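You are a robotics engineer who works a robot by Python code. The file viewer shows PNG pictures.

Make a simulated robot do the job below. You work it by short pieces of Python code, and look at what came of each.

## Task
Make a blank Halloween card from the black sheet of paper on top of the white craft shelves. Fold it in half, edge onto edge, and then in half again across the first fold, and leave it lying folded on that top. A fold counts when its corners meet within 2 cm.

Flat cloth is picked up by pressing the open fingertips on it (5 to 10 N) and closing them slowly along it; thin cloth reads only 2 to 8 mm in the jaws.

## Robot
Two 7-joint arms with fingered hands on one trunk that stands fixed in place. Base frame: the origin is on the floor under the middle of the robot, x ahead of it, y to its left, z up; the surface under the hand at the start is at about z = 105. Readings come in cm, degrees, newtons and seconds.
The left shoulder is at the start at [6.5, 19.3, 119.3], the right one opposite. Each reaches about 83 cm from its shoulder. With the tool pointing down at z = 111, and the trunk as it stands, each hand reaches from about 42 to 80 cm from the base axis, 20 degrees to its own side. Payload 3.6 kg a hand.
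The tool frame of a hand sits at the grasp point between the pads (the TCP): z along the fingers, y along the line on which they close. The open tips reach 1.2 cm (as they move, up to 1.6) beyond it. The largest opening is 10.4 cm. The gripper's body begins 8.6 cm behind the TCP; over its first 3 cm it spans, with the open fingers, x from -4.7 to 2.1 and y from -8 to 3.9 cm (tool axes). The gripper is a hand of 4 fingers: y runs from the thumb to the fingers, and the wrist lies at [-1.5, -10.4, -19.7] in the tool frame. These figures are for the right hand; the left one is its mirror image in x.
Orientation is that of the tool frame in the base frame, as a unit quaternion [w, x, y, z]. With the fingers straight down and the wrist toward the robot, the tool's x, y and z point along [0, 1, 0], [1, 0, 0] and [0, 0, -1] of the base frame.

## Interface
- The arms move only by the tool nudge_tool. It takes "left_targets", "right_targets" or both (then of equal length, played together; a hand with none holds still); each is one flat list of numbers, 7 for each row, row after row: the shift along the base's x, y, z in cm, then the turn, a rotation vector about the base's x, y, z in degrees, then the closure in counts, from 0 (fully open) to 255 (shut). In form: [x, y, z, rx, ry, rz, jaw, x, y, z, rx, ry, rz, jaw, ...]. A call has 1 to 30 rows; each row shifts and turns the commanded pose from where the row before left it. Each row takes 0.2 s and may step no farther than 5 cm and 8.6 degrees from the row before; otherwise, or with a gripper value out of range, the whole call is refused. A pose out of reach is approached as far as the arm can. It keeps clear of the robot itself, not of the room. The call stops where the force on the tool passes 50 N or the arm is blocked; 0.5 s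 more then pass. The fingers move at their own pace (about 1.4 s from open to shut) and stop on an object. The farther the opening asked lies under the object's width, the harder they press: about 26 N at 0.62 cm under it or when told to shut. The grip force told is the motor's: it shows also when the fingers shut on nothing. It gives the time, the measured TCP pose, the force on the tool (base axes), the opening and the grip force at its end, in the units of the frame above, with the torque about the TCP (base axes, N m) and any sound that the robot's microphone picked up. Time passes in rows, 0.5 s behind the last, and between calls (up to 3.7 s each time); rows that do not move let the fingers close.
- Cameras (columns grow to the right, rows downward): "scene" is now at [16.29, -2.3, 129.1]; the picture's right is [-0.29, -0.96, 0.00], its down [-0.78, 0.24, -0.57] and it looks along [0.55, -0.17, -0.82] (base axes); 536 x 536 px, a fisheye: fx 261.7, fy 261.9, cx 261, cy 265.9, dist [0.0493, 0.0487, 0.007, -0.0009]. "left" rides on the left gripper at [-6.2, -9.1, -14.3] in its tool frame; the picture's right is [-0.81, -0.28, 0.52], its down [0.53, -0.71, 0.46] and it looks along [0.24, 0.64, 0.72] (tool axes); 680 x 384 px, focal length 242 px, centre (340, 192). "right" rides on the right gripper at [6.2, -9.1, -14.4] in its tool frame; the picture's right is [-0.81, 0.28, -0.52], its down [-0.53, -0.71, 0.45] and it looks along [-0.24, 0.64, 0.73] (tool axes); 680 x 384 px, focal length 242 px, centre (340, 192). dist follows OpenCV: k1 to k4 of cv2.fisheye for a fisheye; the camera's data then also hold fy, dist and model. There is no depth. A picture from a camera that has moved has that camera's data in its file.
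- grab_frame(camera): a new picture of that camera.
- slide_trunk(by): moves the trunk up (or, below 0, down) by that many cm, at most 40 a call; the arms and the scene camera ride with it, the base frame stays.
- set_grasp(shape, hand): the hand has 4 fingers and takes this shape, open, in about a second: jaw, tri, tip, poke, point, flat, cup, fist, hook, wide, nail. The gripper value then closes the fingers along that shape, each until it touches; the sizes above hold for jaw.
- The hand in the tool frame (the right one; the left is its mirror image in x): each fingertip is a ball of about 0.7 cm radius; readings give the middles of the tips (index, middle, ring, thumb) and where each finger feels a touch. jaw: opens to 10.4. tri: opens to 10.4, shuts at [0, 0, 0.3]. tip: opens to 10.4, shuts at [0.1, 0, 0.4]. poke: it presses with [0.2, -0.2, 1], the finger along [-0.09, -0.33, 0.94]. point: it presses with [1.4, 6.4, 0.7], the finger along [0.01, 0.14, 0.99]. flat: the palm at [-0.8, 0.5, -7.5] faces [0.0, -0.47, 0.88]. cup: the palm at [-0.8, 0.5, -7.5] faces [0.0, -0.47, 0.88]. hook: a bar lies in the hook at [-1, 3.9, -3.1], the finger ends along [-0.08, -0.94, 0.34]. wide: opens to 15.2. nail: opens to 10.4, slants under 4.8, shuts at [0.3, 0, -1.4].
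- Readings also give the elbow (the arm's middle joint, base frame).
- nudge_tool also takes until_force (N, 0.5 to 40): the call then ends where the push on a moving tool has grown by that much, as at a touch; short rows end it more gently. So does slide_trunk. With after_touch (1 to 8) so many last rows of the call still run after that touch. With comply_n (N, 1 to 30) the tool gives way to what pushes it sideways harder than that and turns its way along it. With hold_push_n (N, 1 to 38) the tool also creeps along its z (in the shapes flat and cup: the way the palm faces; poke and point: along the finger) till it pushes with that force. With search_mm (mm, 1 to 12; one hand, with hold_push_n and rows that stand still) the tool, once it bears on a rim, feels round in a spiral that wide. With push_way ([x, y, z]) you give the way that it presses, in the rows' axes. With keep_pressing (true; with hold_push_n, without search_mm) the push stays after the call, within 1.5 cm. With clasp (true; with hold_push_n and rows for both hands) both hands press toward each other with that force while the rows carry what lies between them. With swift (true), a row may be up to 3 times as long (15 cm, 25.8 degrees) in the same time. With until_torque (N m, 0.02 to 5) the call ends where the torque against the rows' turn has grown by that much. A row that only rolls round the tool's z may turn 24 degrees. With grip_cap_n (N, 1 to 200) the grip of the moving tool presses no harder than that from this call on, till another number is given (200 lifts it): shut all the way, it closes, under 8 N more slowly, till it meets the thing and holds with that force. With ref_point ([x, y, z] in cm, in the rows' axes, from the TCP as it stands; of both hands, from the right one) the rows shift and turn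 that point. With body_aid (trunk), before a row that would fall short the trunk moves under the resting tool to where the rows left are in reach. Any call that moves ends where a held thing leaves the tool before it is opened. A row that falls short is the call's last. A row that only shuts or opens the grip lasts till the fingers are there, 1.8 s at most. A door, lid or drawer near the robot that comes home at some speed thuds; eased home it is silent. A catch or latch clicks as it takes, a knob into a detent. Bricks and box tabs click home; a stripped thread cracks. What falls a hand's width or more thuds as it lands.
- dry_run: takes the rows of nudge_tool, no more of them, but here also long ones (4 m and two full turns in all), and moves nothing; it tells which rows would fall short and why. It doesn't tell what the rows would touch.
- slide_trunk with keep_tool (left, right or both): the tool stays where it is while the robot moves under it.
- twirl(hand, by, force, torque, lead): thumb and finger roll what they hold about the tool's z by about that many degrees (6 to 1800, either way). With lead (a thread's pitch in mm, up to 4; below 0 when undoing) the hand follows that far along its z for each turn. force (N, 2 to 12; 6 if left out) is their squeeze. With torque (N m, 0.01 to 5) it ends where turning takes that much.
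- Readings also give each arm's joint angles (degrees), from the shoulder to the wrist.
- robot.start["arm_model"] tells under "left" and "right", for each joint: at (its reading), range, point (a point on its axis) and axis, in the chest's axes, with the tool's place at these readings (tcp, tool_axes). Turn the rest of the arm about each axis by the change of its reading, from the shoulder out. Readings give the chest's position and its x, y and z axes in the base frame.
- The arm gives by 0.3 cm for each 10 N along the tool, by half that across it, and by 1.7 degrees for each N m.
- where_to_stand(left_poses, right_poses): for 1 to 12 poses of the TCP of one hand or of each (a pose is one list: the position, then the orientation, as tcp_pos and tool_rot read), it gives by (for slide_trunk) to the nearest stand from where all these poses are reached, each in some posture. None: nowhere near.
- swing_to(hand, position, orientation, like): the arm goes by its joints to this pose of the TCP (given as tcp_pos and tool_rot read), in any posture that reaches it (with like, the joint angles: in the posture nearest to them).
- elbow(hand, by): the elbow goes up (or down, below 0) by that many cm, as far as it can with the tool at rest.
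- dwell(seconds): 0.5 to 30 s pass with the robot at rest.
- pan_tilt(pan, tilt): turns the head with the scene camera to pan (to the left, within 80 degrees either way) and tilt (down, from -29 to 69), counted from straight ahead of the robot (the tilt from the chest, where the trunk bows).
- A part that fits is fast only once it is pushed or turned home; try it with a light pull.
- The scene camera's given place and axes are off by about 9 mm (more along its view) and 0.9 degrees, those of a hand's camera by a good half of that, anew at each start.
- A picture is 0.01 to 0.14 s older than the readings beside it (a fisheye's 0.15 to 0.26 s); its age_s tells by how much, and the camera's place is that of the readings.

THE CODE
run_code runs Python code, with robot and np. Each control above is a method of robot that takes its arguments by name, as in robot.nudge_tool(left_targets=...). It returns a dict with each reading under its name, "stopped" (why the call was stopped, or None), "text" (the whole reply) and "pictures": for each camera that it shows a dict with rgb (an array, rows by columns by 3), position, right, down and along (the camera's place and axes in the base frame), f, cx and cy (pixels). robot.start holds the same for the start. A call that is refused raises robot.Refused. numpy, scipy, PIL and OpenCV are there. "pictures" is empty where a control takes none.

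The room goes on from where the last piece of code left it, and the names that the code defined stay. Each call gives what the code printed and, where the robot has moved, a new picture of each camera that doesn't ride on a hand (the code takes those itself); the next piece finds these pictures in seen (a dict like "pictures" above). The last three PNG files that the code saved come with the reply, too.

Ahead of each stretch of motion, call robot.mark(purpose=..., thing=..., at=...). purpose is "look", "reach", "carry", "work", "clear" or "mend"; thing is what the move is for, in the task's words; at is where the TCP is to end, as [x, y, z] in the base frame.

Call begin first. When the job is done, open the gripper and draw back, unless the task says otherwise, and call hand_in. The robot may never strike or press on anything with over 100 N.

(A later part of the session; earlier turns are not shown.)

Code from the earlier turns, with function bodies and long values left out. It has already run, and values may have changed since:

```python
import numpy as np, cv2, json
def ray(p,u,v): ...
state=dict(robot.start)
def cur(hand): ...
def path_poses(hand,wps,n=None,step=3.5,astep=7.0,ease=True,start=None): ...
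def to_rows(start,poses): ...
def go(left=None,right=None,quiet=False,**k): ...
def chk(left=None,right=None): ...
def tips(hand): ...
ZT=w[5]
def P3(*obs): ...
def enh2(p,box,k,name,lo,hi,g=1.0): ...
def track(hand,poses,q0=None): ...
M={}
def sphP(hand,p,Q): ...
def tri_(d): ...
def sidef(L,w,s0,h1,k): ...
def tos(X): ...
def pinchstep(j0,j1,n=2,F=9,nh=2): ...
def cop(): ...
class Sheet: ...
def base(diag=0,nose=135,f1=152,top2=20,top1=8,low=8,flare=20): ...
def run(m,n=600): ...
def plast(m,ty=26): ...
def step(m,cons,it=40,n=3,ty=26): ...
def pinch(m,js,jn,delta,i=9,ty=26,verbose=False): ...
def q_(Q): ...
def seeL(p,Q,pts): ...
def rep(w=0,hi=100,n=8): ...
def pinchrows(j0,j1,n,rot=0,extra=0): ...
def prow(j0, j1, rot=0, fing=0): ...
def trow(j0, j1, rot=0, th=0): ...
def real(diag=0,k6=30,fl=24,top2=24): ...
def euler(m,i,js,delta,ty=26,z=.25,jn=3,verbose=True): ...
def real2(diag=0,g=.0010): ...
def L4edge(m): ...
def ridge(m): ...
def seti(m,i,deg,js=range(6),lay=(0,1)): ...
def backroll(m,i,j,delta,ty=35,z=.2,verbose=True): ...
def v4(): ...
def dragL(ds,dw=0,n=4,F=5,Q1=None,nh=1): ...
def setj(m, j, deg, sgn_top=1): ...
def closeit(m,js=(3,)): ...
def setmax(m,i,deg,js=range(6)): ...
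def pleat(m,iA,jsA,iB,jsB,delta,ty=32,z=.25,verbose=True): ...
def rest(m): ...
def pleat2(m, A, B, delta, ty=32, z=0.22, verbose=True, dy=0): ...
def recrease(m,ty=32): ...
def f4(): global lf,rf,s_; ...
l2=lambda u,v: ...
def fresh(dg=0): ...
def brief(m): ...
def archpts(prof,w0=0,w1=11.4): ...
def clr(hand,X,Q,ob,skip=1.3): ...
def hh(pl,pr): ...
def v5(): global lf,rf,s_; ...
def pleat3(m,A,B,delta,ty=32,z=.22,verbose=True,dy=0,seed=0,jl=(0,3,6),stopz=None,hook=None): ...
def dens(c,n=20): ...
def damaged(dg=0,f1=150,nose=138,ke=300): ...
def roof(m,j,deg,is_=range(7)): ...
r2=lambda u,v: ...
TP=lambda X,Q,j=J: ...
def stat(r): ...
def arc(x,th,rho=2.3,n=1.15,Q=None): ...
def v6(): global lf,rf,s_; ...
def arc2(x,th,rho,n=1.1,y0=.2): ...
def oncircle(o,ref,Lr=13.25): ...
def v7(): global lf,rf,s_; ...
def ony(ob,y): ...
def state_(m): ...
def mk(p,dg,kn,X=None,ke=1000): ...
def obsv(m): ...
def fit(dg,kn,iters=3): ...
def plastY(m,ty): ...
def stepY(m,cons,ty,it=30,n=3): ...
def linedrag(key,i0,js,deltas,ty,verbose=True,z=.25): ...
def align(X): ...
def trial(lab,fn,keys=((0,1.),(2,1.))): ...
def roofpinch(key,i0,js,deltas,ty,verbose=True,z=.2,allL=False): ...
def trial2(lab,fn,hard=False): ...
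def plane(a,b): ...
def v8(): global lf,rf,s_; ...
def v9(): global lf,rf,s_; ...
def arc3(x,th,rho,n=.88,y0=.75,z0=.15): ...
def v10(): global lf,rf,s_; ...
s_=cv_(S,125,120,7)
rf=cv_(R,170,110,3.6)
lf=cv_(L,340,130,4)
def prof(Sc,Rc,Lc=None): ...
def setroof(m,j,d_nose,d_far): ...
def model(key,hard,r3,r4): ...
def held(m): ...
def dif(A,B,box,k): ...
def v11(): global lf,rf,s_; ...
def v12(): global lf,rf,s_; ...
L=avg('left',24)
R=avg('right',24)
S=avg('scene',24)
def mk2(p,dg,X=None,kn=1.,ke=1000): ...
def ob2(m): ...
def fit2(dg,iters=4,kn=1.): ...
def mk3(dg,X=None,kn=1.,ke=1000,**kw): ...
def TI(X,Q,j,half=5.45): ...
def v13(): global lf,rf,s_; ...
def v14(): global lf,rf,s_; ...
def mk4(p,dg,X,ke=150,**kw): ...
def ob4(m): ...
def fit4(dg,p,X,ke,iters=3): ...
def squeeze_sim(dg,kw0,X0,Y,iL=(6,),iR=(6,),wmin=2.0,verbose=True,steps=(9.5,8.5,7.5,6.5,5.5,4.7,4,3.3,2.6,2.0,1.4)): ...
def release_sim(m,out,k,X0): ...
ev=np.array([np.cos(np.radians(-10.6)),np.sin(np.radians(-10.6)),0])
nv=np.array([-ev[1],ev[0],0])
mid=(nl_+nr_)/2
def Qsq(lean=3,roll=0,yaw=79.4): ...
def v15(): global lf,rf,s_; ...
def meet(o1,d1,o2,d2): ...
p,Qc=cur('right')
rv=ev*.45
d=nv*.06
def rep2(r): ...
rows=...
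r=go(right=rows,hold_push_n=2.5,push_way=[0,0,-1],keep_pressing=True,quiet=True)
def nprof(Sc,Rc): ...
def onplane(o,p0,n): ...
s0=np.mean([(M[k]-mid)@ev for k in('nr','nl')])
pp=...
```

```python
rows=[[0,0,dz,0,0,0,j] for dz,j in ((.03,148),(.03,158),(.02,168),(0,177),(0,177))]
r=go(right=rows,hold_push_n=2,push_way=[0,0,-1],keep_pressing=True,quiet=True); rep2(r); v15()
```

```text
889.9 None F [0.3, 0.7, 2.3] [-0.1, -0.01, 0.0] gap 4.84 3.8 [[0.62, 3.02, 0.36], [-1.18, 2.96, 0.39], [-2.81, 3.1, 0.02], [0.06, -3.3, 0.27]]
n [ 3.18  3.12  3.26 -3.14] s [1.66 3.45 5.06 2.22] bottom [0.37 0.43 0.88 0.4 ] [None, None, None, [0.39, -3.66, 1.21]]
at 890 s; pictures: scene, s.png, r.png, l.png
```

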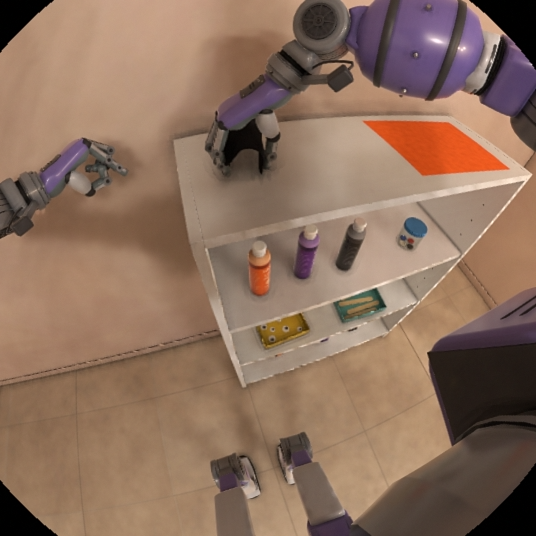

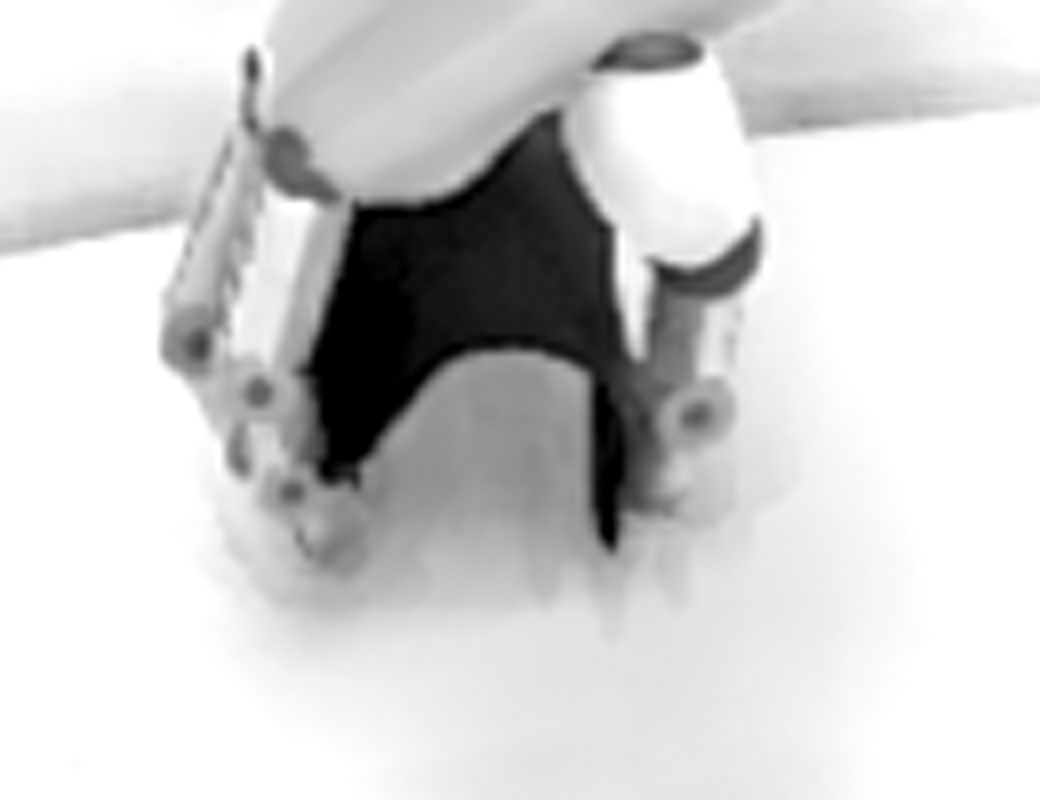

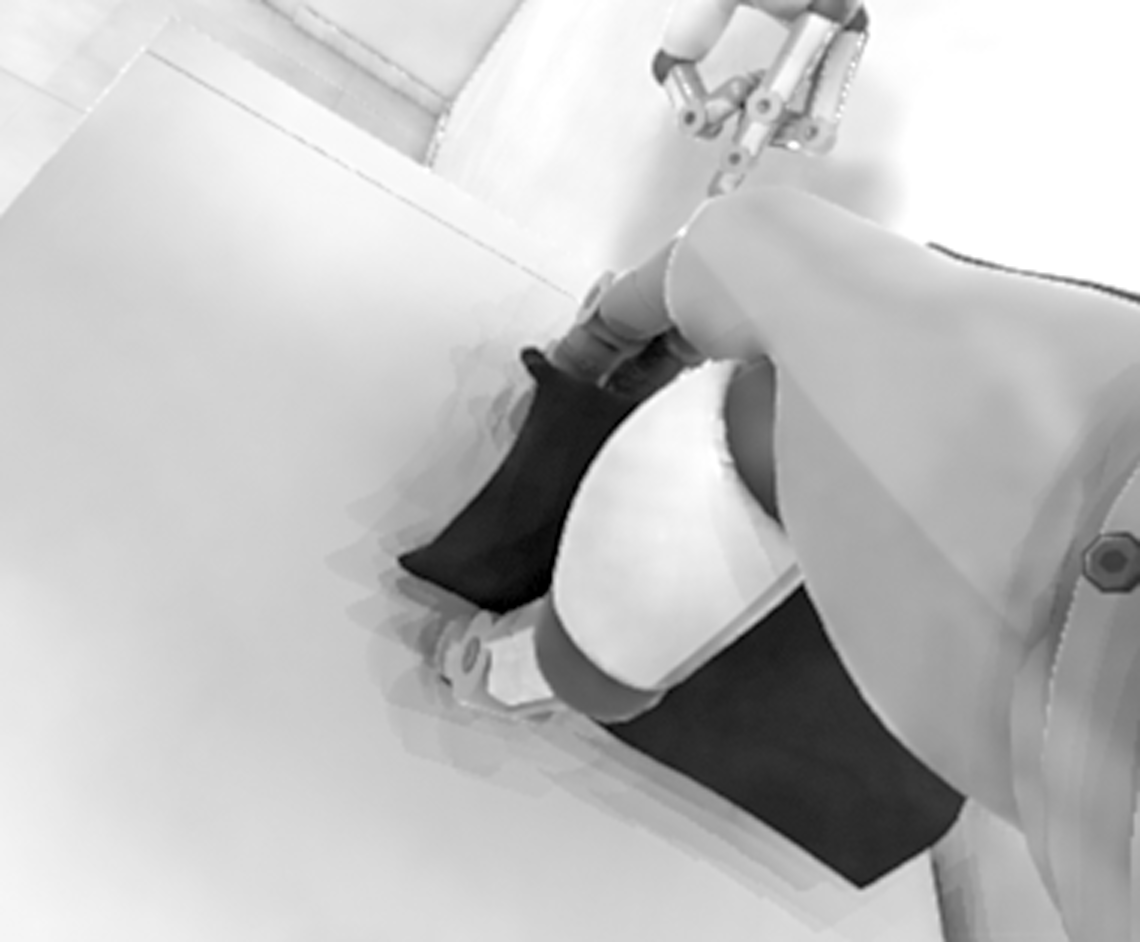

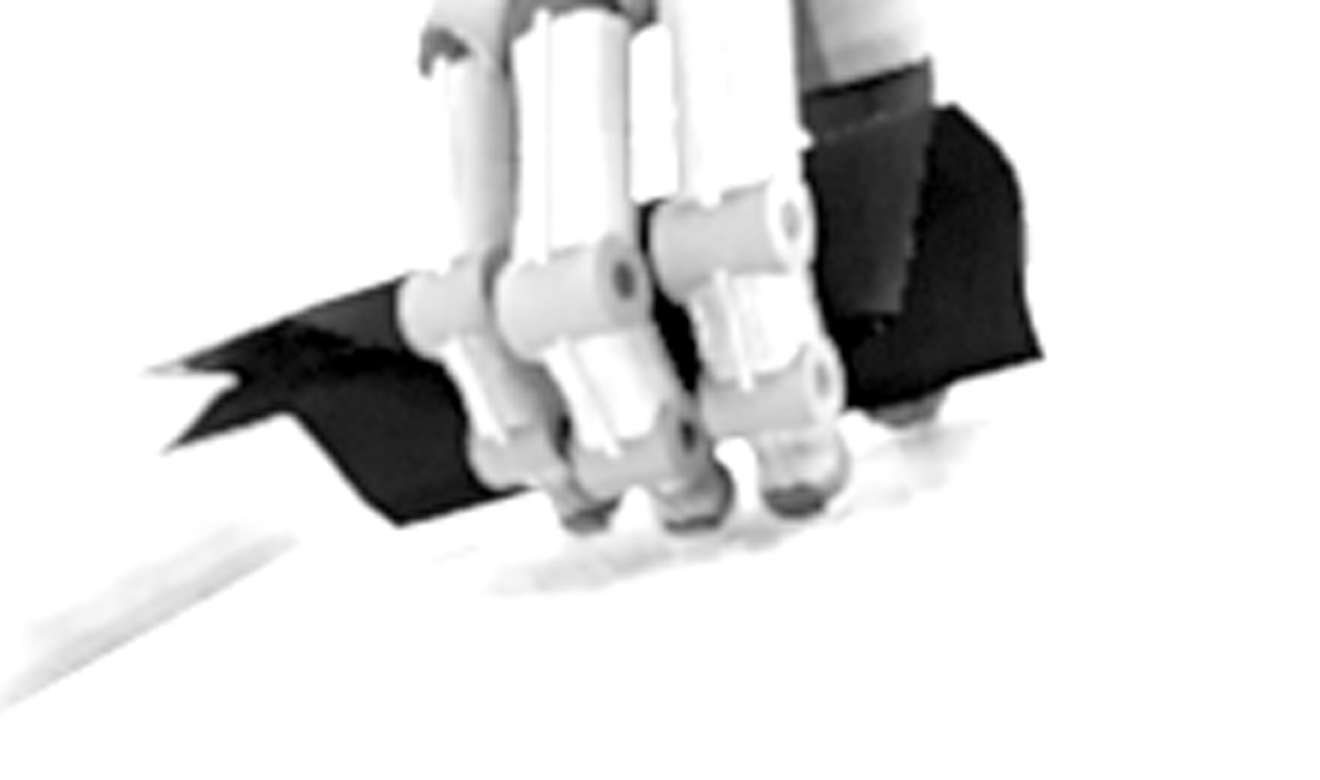

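```python
tri_({'nr':(s_(608,550),rf(397,560),lf(1043,357)),'nl':(s_(350,480),rf(525,350),lf(895,315))})
for k in('nr','nl'): X=M[k]; print(k,'s %.2f n %.2f h %.2f'%((X-mid)@ev,(X-mid)@nv,X[2]-ZT))
def sect(pts,s0):
    pp=np.array([onplane(s_(*q),mid+ev*s0,ev) for q in pts]); P2=np.c_[(pp-mid)@nv,pp[:,2]-ZT]; cs=np.r_[0,np.cumsum(np.linalg.norm(np.diff(P2,axis=0),axis=1))]
    V=np.c_[np.interp(np.linspace(0,cs[-1],7),cs,P2[:,0]),np.interp(np.linspace(0,cs[-1],7),cs,P2[:,1])]; d=np.diff(V,axis=0); an=np.degrees(np.arctan2(d[:,1],-d[:,0]))
    print('len %.1f'%cs[-1],V.round(1).tolist(),'hinges',(-np.diff(an)).round())
s0=np.mean([(M[k]-mid)@ev for k in('nr','nl')])
sect([(355,475),(385,430),(420,380),(440,362),(465,351),(510,346),(560,358),(592,376),(594,430),(594,480),(606,550)],s0)
tri_({'rE':(rf(862,888),lf(400,527))})
X=M['rE']; print('s %.2f n %.2f h %.2f'%((X-mid)@ev,(X-mid)@nv,X[2]-ZT))
```

```text
nr [ 49.26 -12.83 105.71] [12.2   8.32  0.94] [0.11, 0.1, 0.07]
nl [ 50.28  -7.82 107.77] [11.5   3.25  3.  ] [0.15, 0.22, 0.13]
nr s -0.09 n -2.23 h 0.94
nl s -0.01 n 2.89 h 3.00
len 9.8 [[2.6, 3.1], [1.7, 4.4], [0.5, 5.5], [-1.1, 5.3], [-1.9, 4.1], [-1.9, 2.5], [-2.1, 0.9]] hinges [13. 49. 49. 34. -7.]
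rE [ 62.91 -17.33 106.  ] [-1.71 11.93  1.23] [0.62, 0.62]
s 14.15 n -4.14 h 1.23
at 890 s; pictures: none, as the robot has not moved
```

```python
rows=[[0,0,dz,0,0,0,j] for dz,j in ((0,186),(0,195),(0,203),(0,203))]
r=go(right=rows,hold_push_n=1.5,push_way=[0,0,-1],keep_pressing=True,quiet=True); rep2(r); v15()
```

```text
892.0 None F [0.0, 2.1, 2.5] [-0.04, 0.02, 0.0] gap 3.08 0.1 [[0.53, 2.32, 0.38], [-1.05, 2.33, 0.41], [-2.77, 2.24, 0.06], [0.05, -2.27, 0.25]]
n [ 2.48  2.49  2.39 -2.11] s [1.55 3.13 4.83 2.03] bottom [0.41 0.46 0.9  0.51] [None, None, None, [0.42, -2.51, 1.2]]
at 892 s; pictures: scene, s.png, r.png, l.png
```

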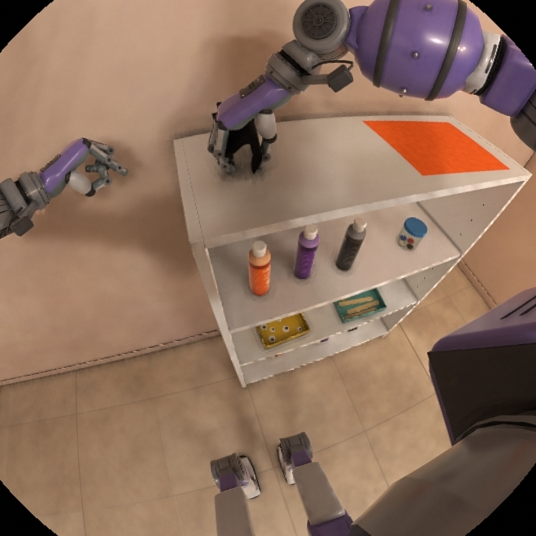

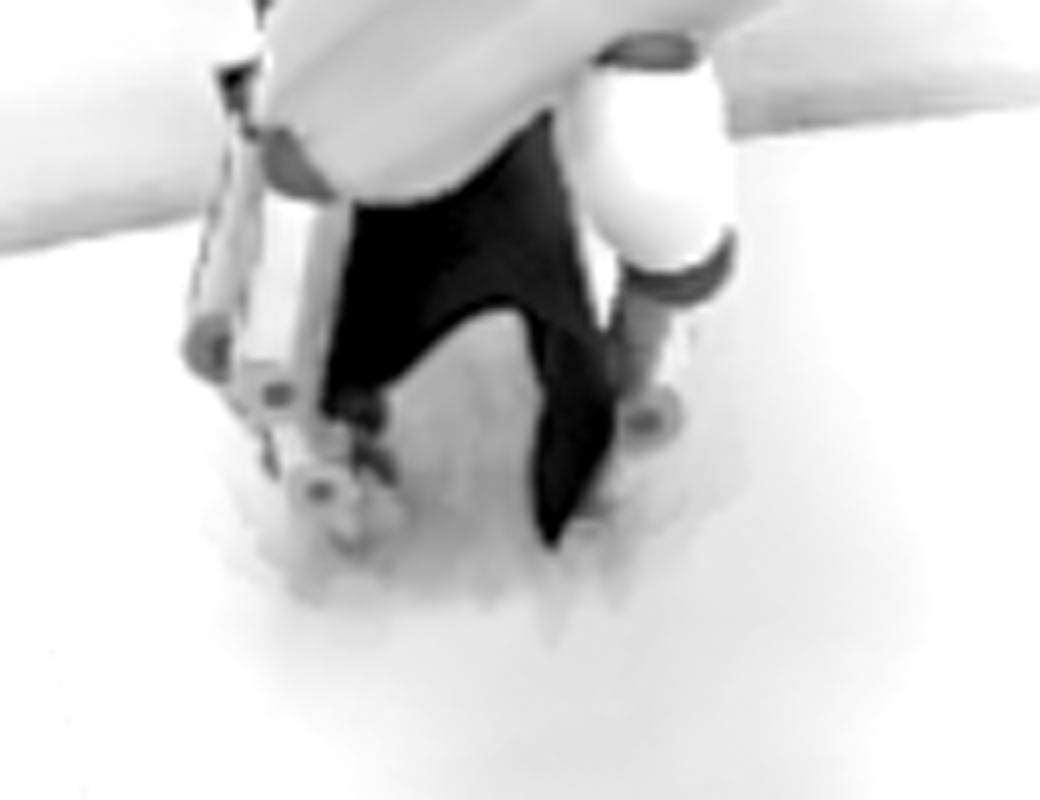

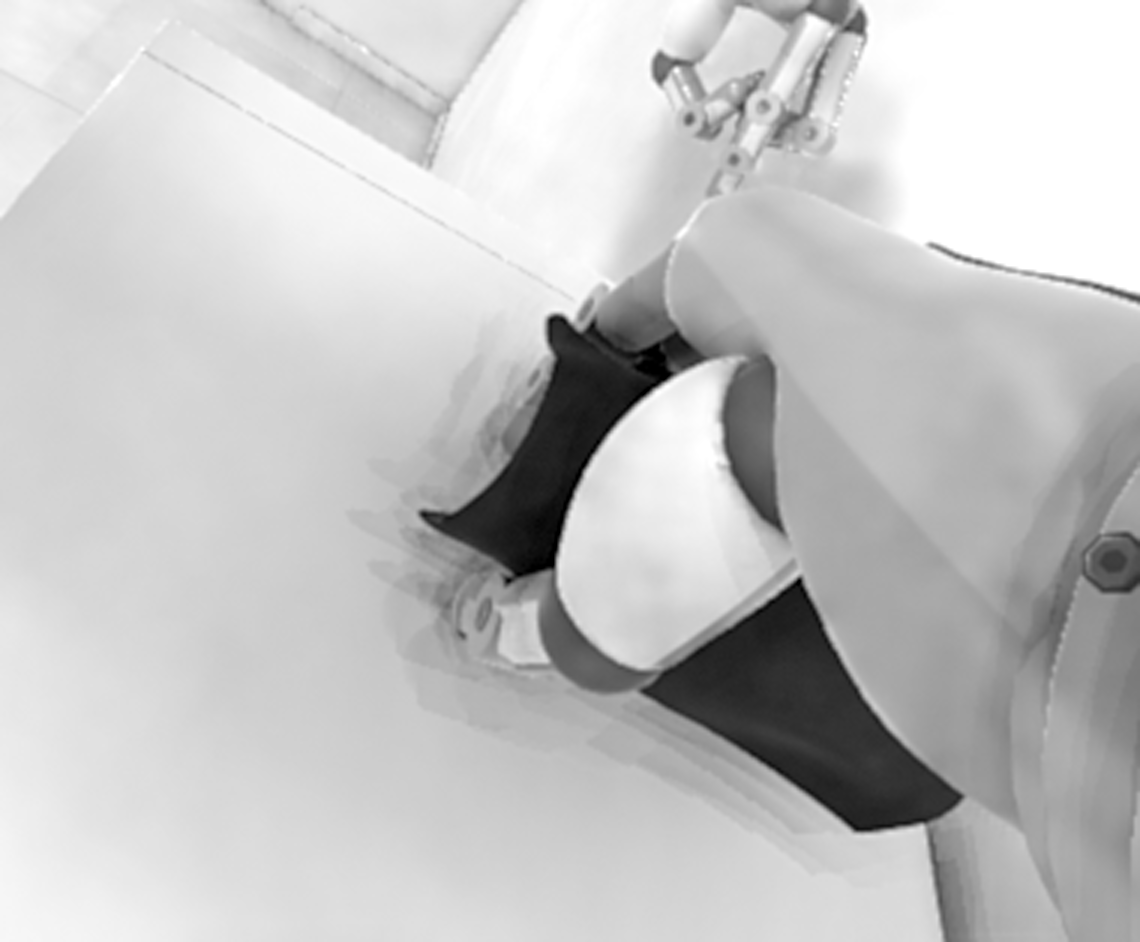

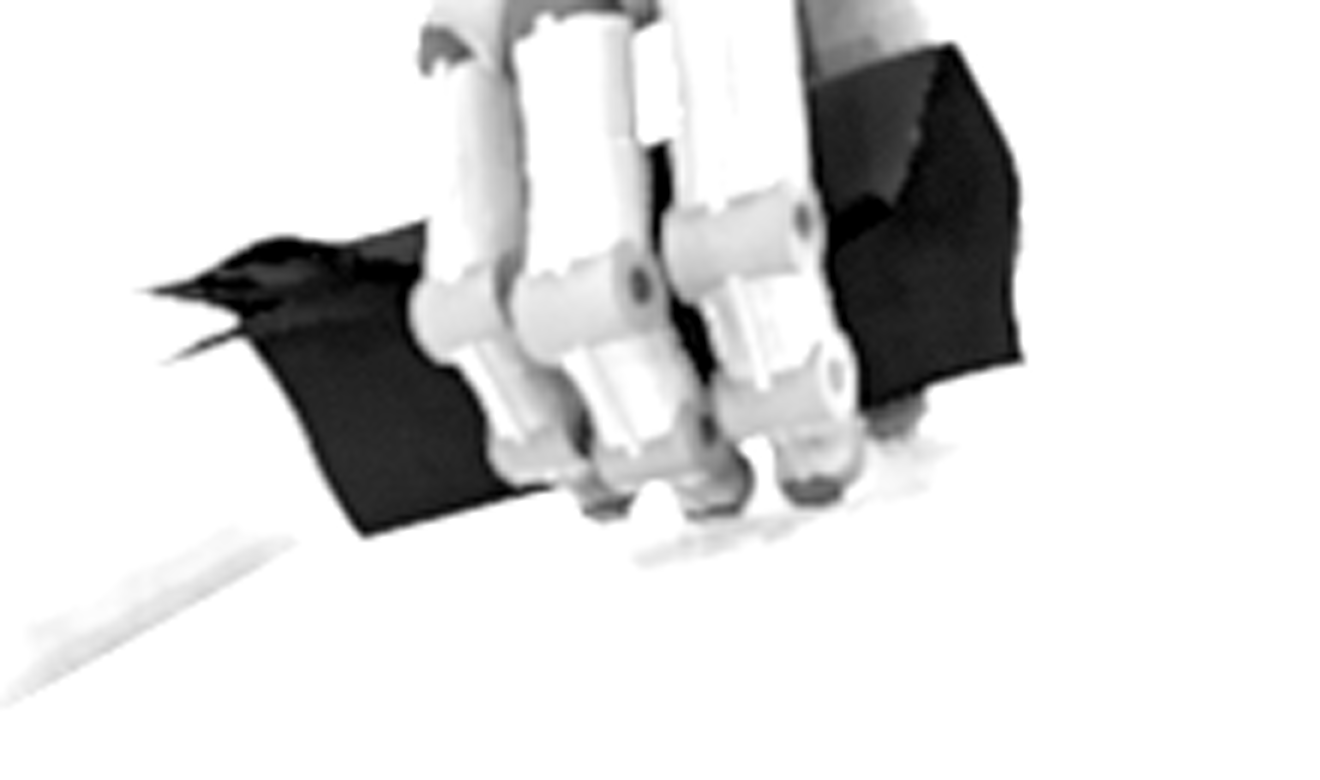

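```python
p,Qc=cur('right')
robot.mark(purpose='clear',thing='black paper',at=[float(x) for x in p])
rows=[[0,0,dz,0,0,0,j] for dz,j in ((.08,194),(.04,183),(0,171),(0,158),(0,145),(0,131),(0,117),(0,102),(-.05,87),(-.08,72),(-.05,60),(0,60))]
r=go(right=rows,quiet=True); rep2(r); v15()
```

```text
897.6 None F [0.6, 0.4, -1.2] [0.02, -0.05, -0.04] gap 11.4 0.1 [[0.55, 6.4, 0.1], [-1.1, 6.56, 0.02], [-2.84, 6.62, -0.34], [-0.01, -6.64, -0.17]]
n [ 6.47  6.63  6.68 -6.57] s [1.61 3.26 4.98 2.17] bottom [0.55 0.72 1.17 0.68] None
at 898 s; pictures: scene, s.png, r.png, l.png
```

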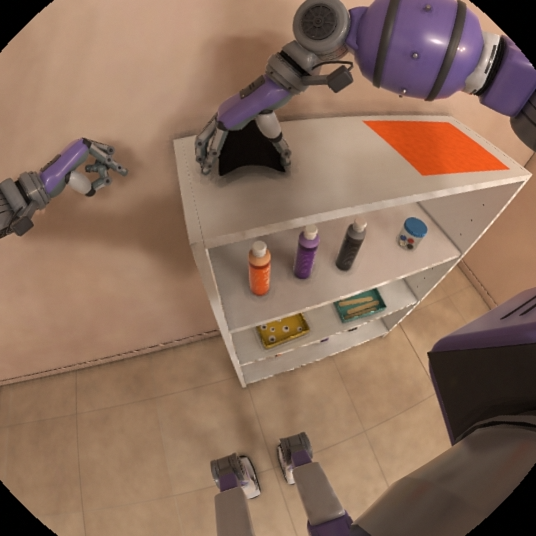

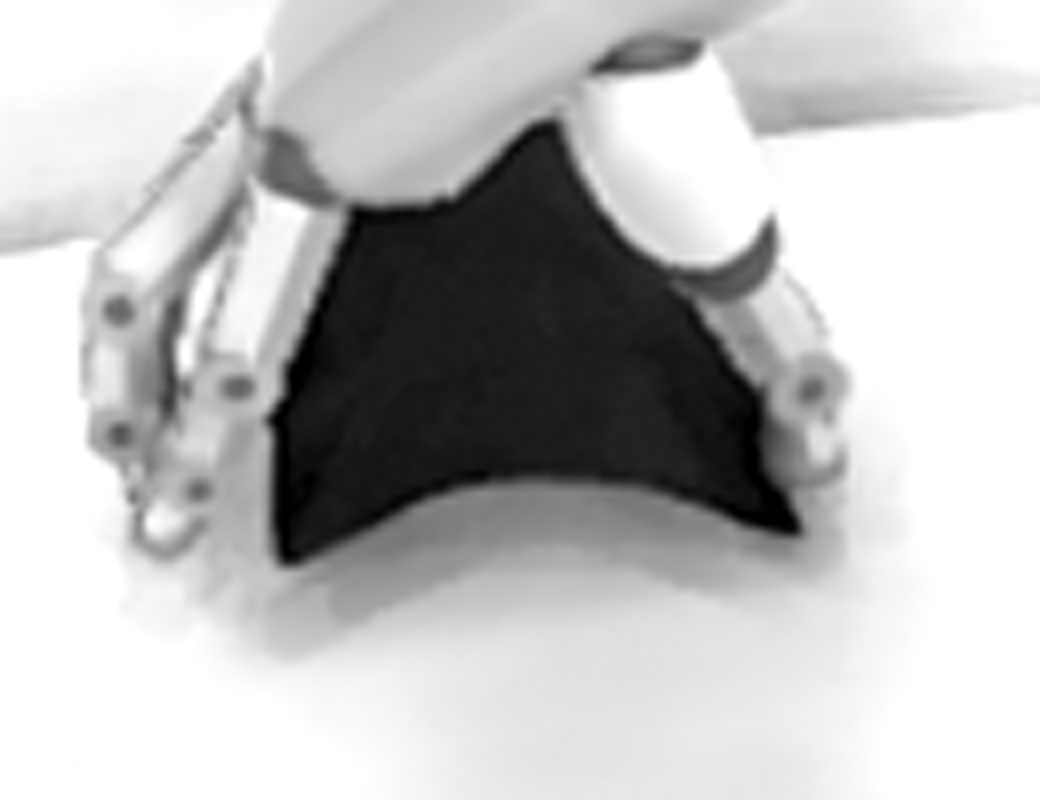

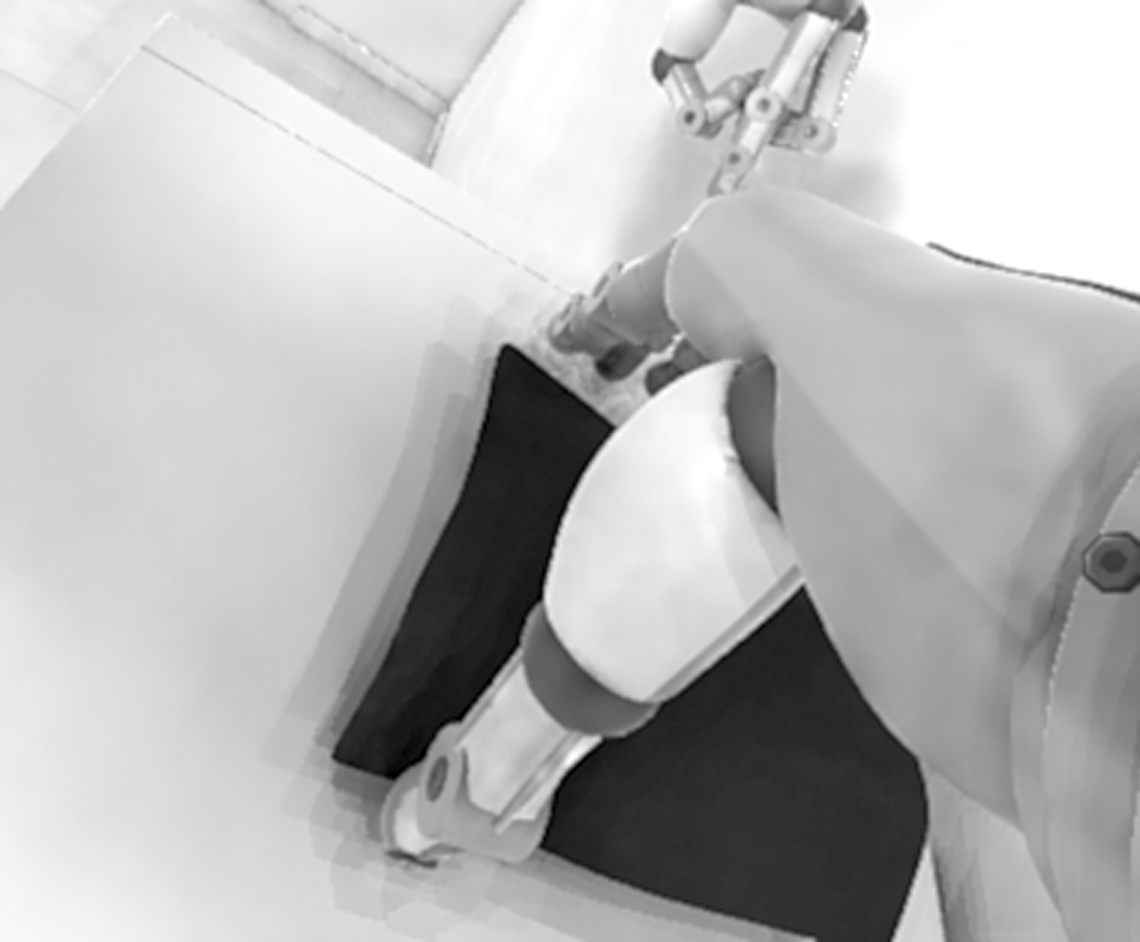

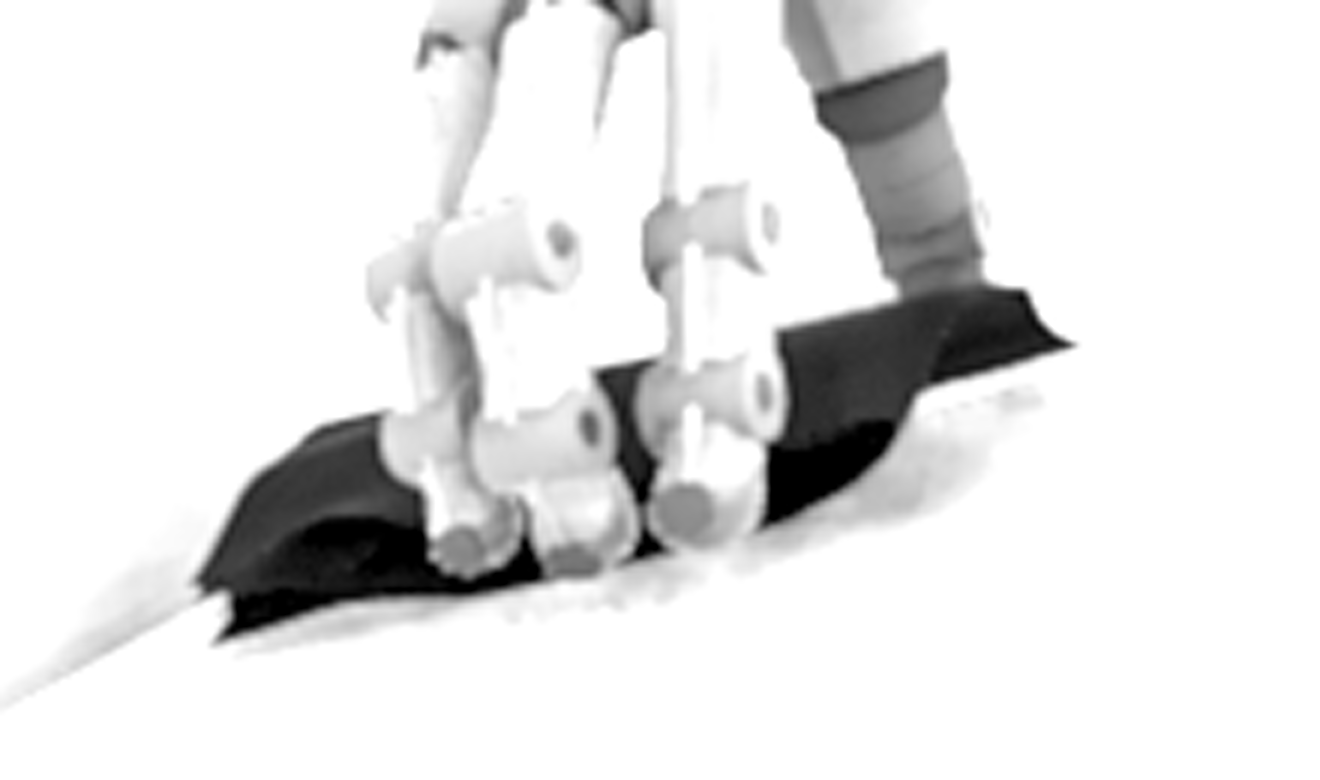

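```python
p,Qc=cur('right')
wr=[(p-nv*.45+[0,0,.5],Qc,38),(p-nv*.8+[0,0,2.2],Qc,30),(p-nv*2.5+ev*1.0+[0,0,5.2],Qc,30)]
sr,pr=path_poses('right',wr,step=1.1); rr=to_rows(sr,pr); t=chk(right=rr); print(len(rr),t[:25])
robot.mark(purpose='clear',thing='black paper',at=[float(x) for x in wr[-1][0]])
r=go(right=rr,quiet=True); rep2(r); v15()
```

```text
8 every row is in reach
rig
899.6 None F [-0.9, -0.2, 0.5] [0.03, 0.04, 0.0] gap 13.32 0.2 [[0.62, 7.27, -0.7], [-1.11, 7.38, -0.5], [-2.67, 7.39, -0.78], [0.03, -7.46, -0.66]]
n [ 4.92  5.03  5.04 -9.81] s [2.48 4.22 5.76 3.09] bottom [6.51 6.4  6.76 6.31] None
at 900 s; pictures: scene, s.png, r.png, l.png
```

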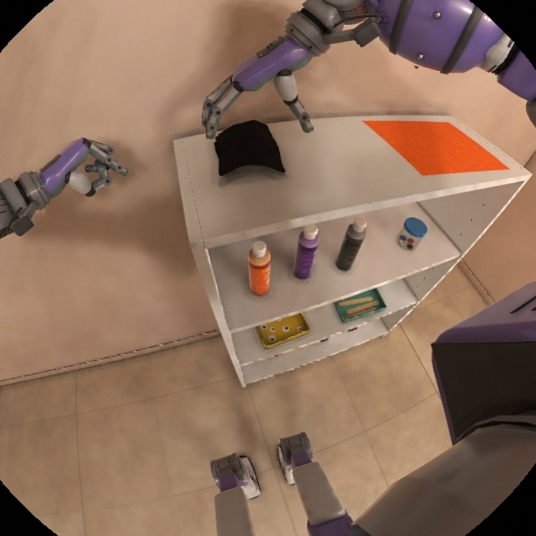

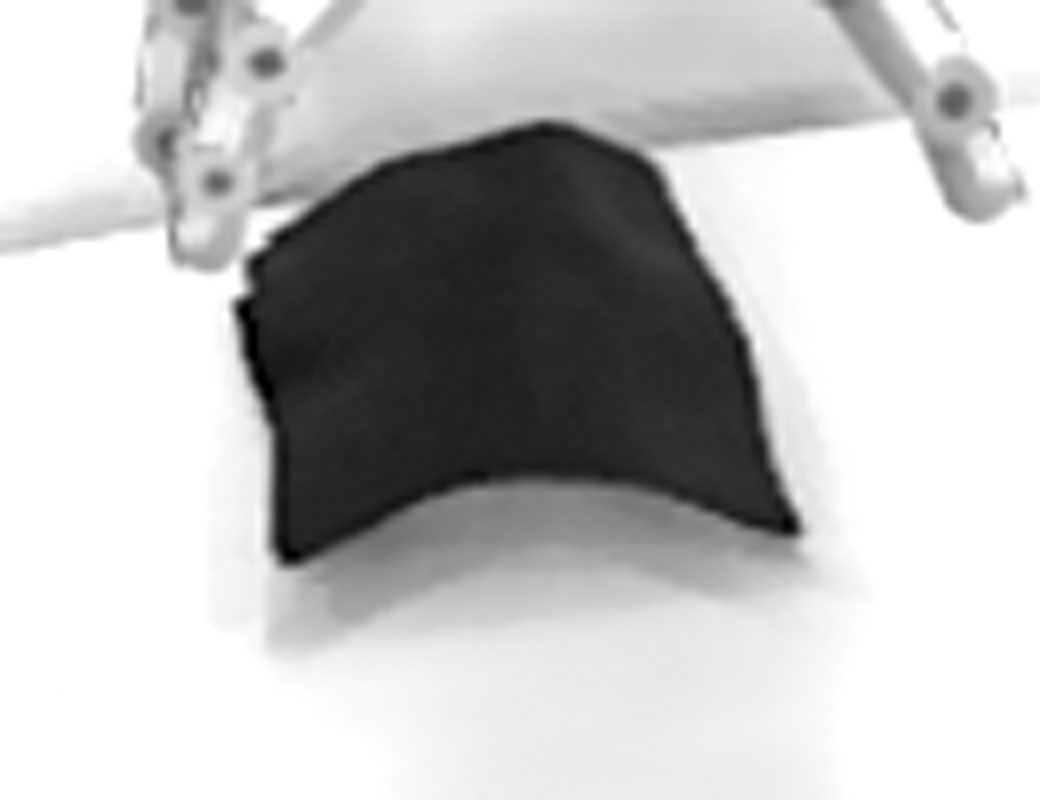

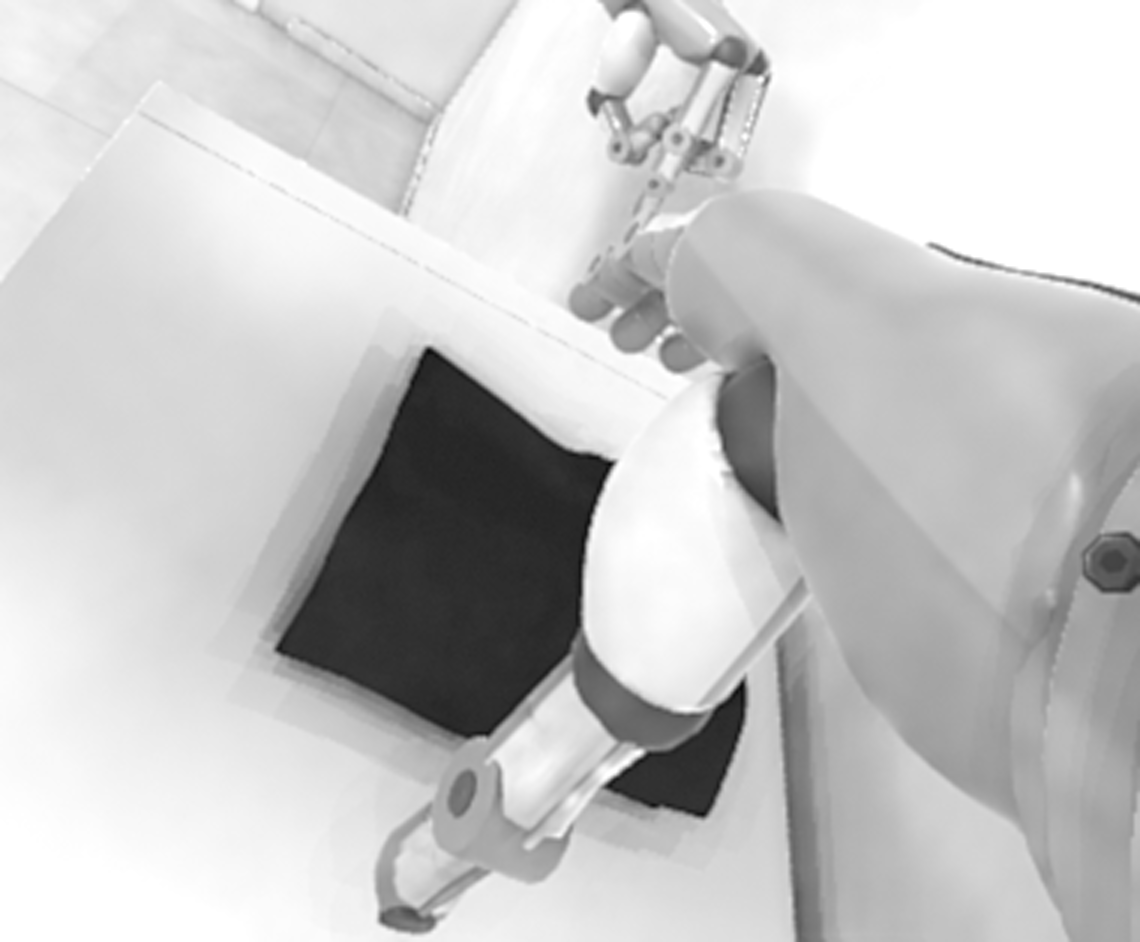

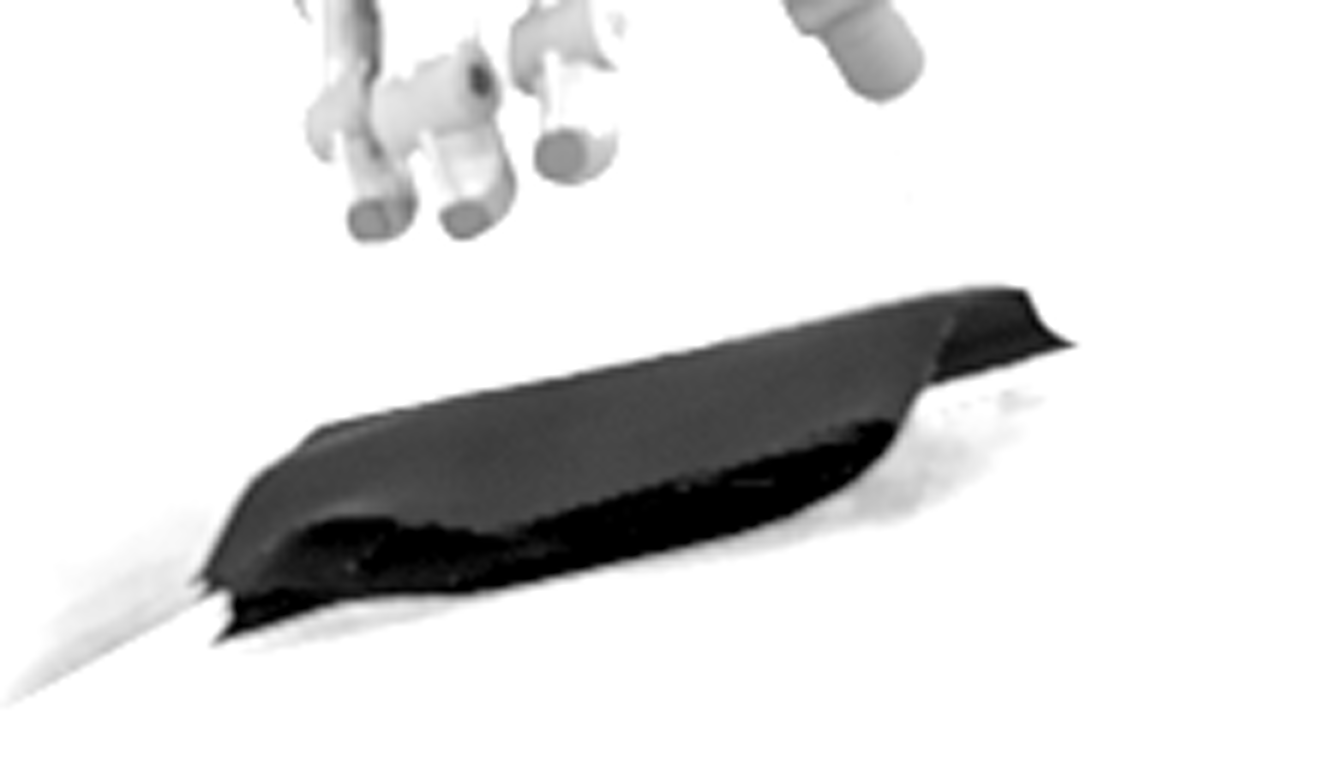

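```python
tri_({'nr':(s_(801,533),rf(276,650),lf(1077,346)),'nl':(s_(285,566),rf(428,347),lf(895,430)),'rT':(s_(657,162),rf(706,817)),'c4':(s_(268,240),lf(195,582)),'c3':(s_(247,263),lf(203,593)),'c1':(s_(236,302),lf(213,643))})
for k in('nr','nl','rT','c4','c3','c1'): X=M[k]; print(k,'s %.2f n %.2f h %.2f'%((X-mid)@ev,(X-mid)@nv,X[2]-ZT))
print('c4-c1',np.linalg.norm(M['c4']-M['c1']).round(2),'c3-c1',np.linalg.norm(M['c3']-M['c1']).round(2),'len',np.linalg.norm(M['rT']-M['nr']).round(2))
def onc(o,ref,Lr):
    oo,d=ray(*o); d=d/np.linalg.norm(d); ts=np.arange(15,36,.01); return oo+d*ts[np.argmin([abs(np.linalg.norm(oo+d*t-ref)-Lr) for t in ts])]
for Lr in (13.1,13.3,13.5):
    a,b=onc(rf(706,817),M['nr'],Lr),onc(rf(659,807),M['nr'],Lr); print(Lr,(a-[0,0,ZT]).round(2),(b-[0,0,ZT]).round(2),np.linalg.norm(a-b).round(2))
enh2(R,(350,310,415,355),16,'r2.png',3,110,.6); enh2(S,(205,112,295,186),12,'s2.png',3,90,.7); enh2(L,(400,130,470,190),14,'l2.png',2,80,.6)
```

```text
nr [ 49.1  -16.84 105.3 ] [12.09 12.33  0.52] [0.1, 0.1, 0.02]
nl [ 50.46  -6.48 106.09] [11.41  1.9   1.32] [0.13, 0.13, 0.01]
rT [ 62.81 -18.47 107.14] [-1.68 13.07  2.37] [0.2, 0.2]
c4 [ 63.58  -8.78 106.54] [-1.83  3.35  1.77] [0.06, 0.06]
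c3 [ 63.09  -8.15 106.31] [-1.3   2.75  1.54] [0.09, 0.09]
c1 [ 63.08  -7.77 105.27] [-1.27  2.38  0.5 ] [0.03, 0.03]
nr s 0.49 n -6.20 h 0.52
nl s -0.08 n 4.24 h 1.32
rT s 14.26 n -5.28 h 2.37
c4 s 13.23 n 4.39 h 1.77
c3 s 12.64 n 4.92 h 1.54
c1 s 12.56 n 5.29 h 0.50
c4-c1 1.69 c3-c1 1.1 len 13.92
13.1 [ 61.79 -18.74   3.17] [ 62.11 -18.41   0.79] 2.42
13.3 [ 62.05 -18.7    2.91] [ 62.32 -18.38   0.56] 2.39
13.5 [ 62.31 -18.66   2.65] [ 62.52 -18.34   0.33] 2.35
at 900 s; pictures: r2.png, s2.png, l2.png
```

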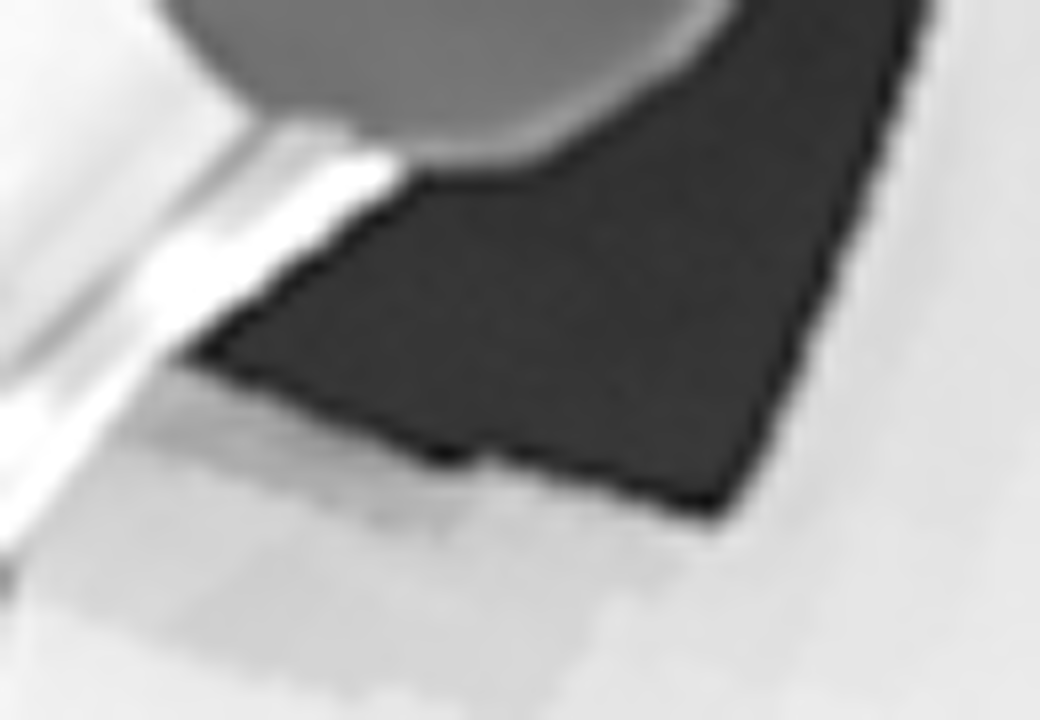

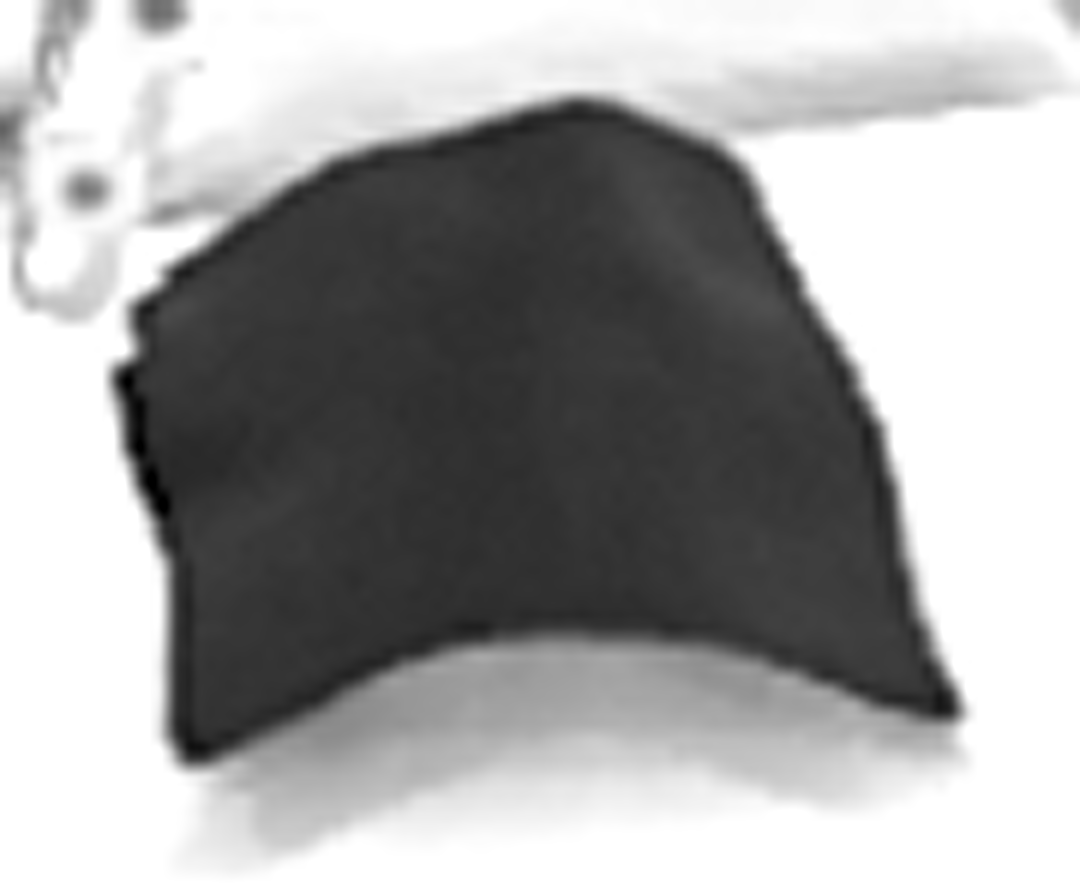

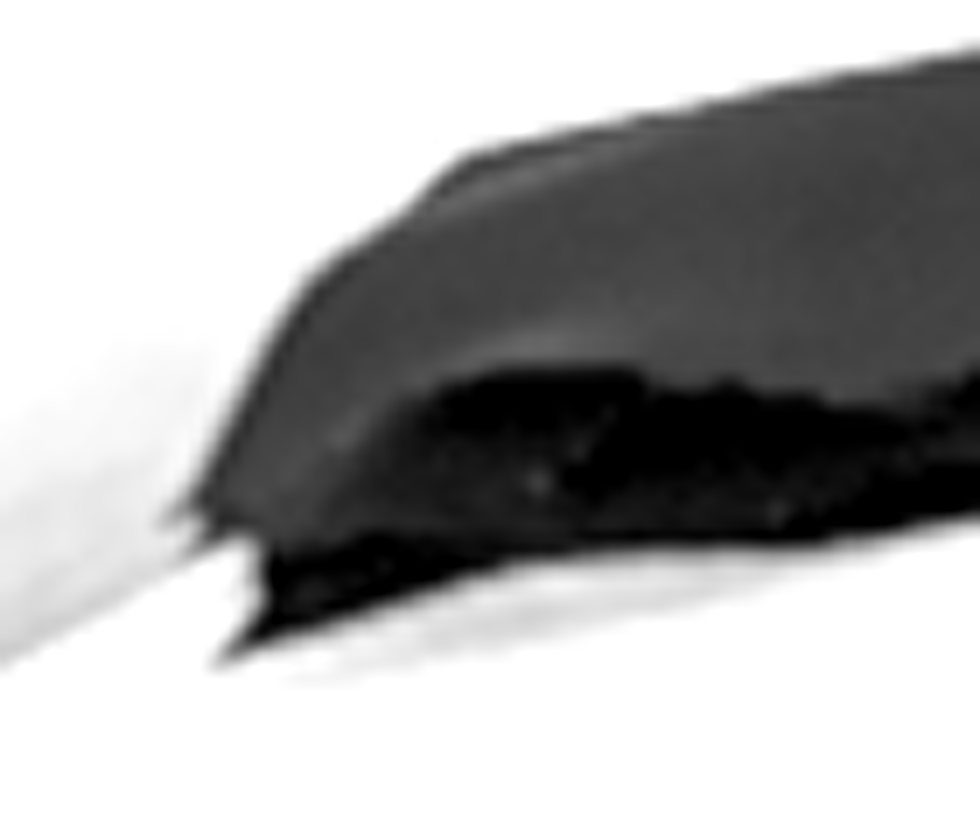

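```python
viewA=dict(rT=ray(*rf(706,817)),rL=ray(*rf(659,807)),nr=ray(*rf(276,650)),sT=ray(*s_(657,162)))
p,Qc=cur('right')
for roll,yaw,P in ((30,72,[61.5,-27.5,ZT+6.0]),(20,72,[61.5,-28,ZT+5.5])):
    Q=Qsq(3,roll,yaw); P=np.array(P)
    wr=[((p+P)/2+[0,0,1.2],Qsq(3,roll/2,76),90),(P,Q,170)]
    sr,pr=path_poses('right',wr,step=2.6,astep=6); rr=to_rows(sr,pr); t=chk(right=rr)
    cam=P+Q@np.array([6.2,-9.1,-14.4]); Cs,Rs=sphP('right',P,Q)
    print(len(rr),t[:120],'cam',(cam-[0,0,ZT]).round(1),'lowest',(Cs[:,2]-Rs-ZT).min().round(1),'xmax',(Cs[:,0]+Rs).max().round(1),track('right',[x[:2] for x in pr])[-1])
```

```text
9 every row is in reach
right fingertips at the last pose, as now bent (base frame): [[62.8, -21.7, 115.1], [64.5, -22.1,  cam [ 50.3 -39.5  13.6] lowest 5.0 xmax 65.4 (array([-62., 127.,  93.,  53., 152., -73., -80.]), 0.0)
9 every row is in reach
right fingertips at the last pose, as now bent (base frame): [[63.0, -21.6, 113.5], [64.7, -22.0,  cam [ 50.8 -38.6  15.6] lowest 4.4 xmax 65.7 (array([-57., 129.,  89.,  53., 144., -75., -75.]), 0.0)
at 900 s; pictures: scene
```

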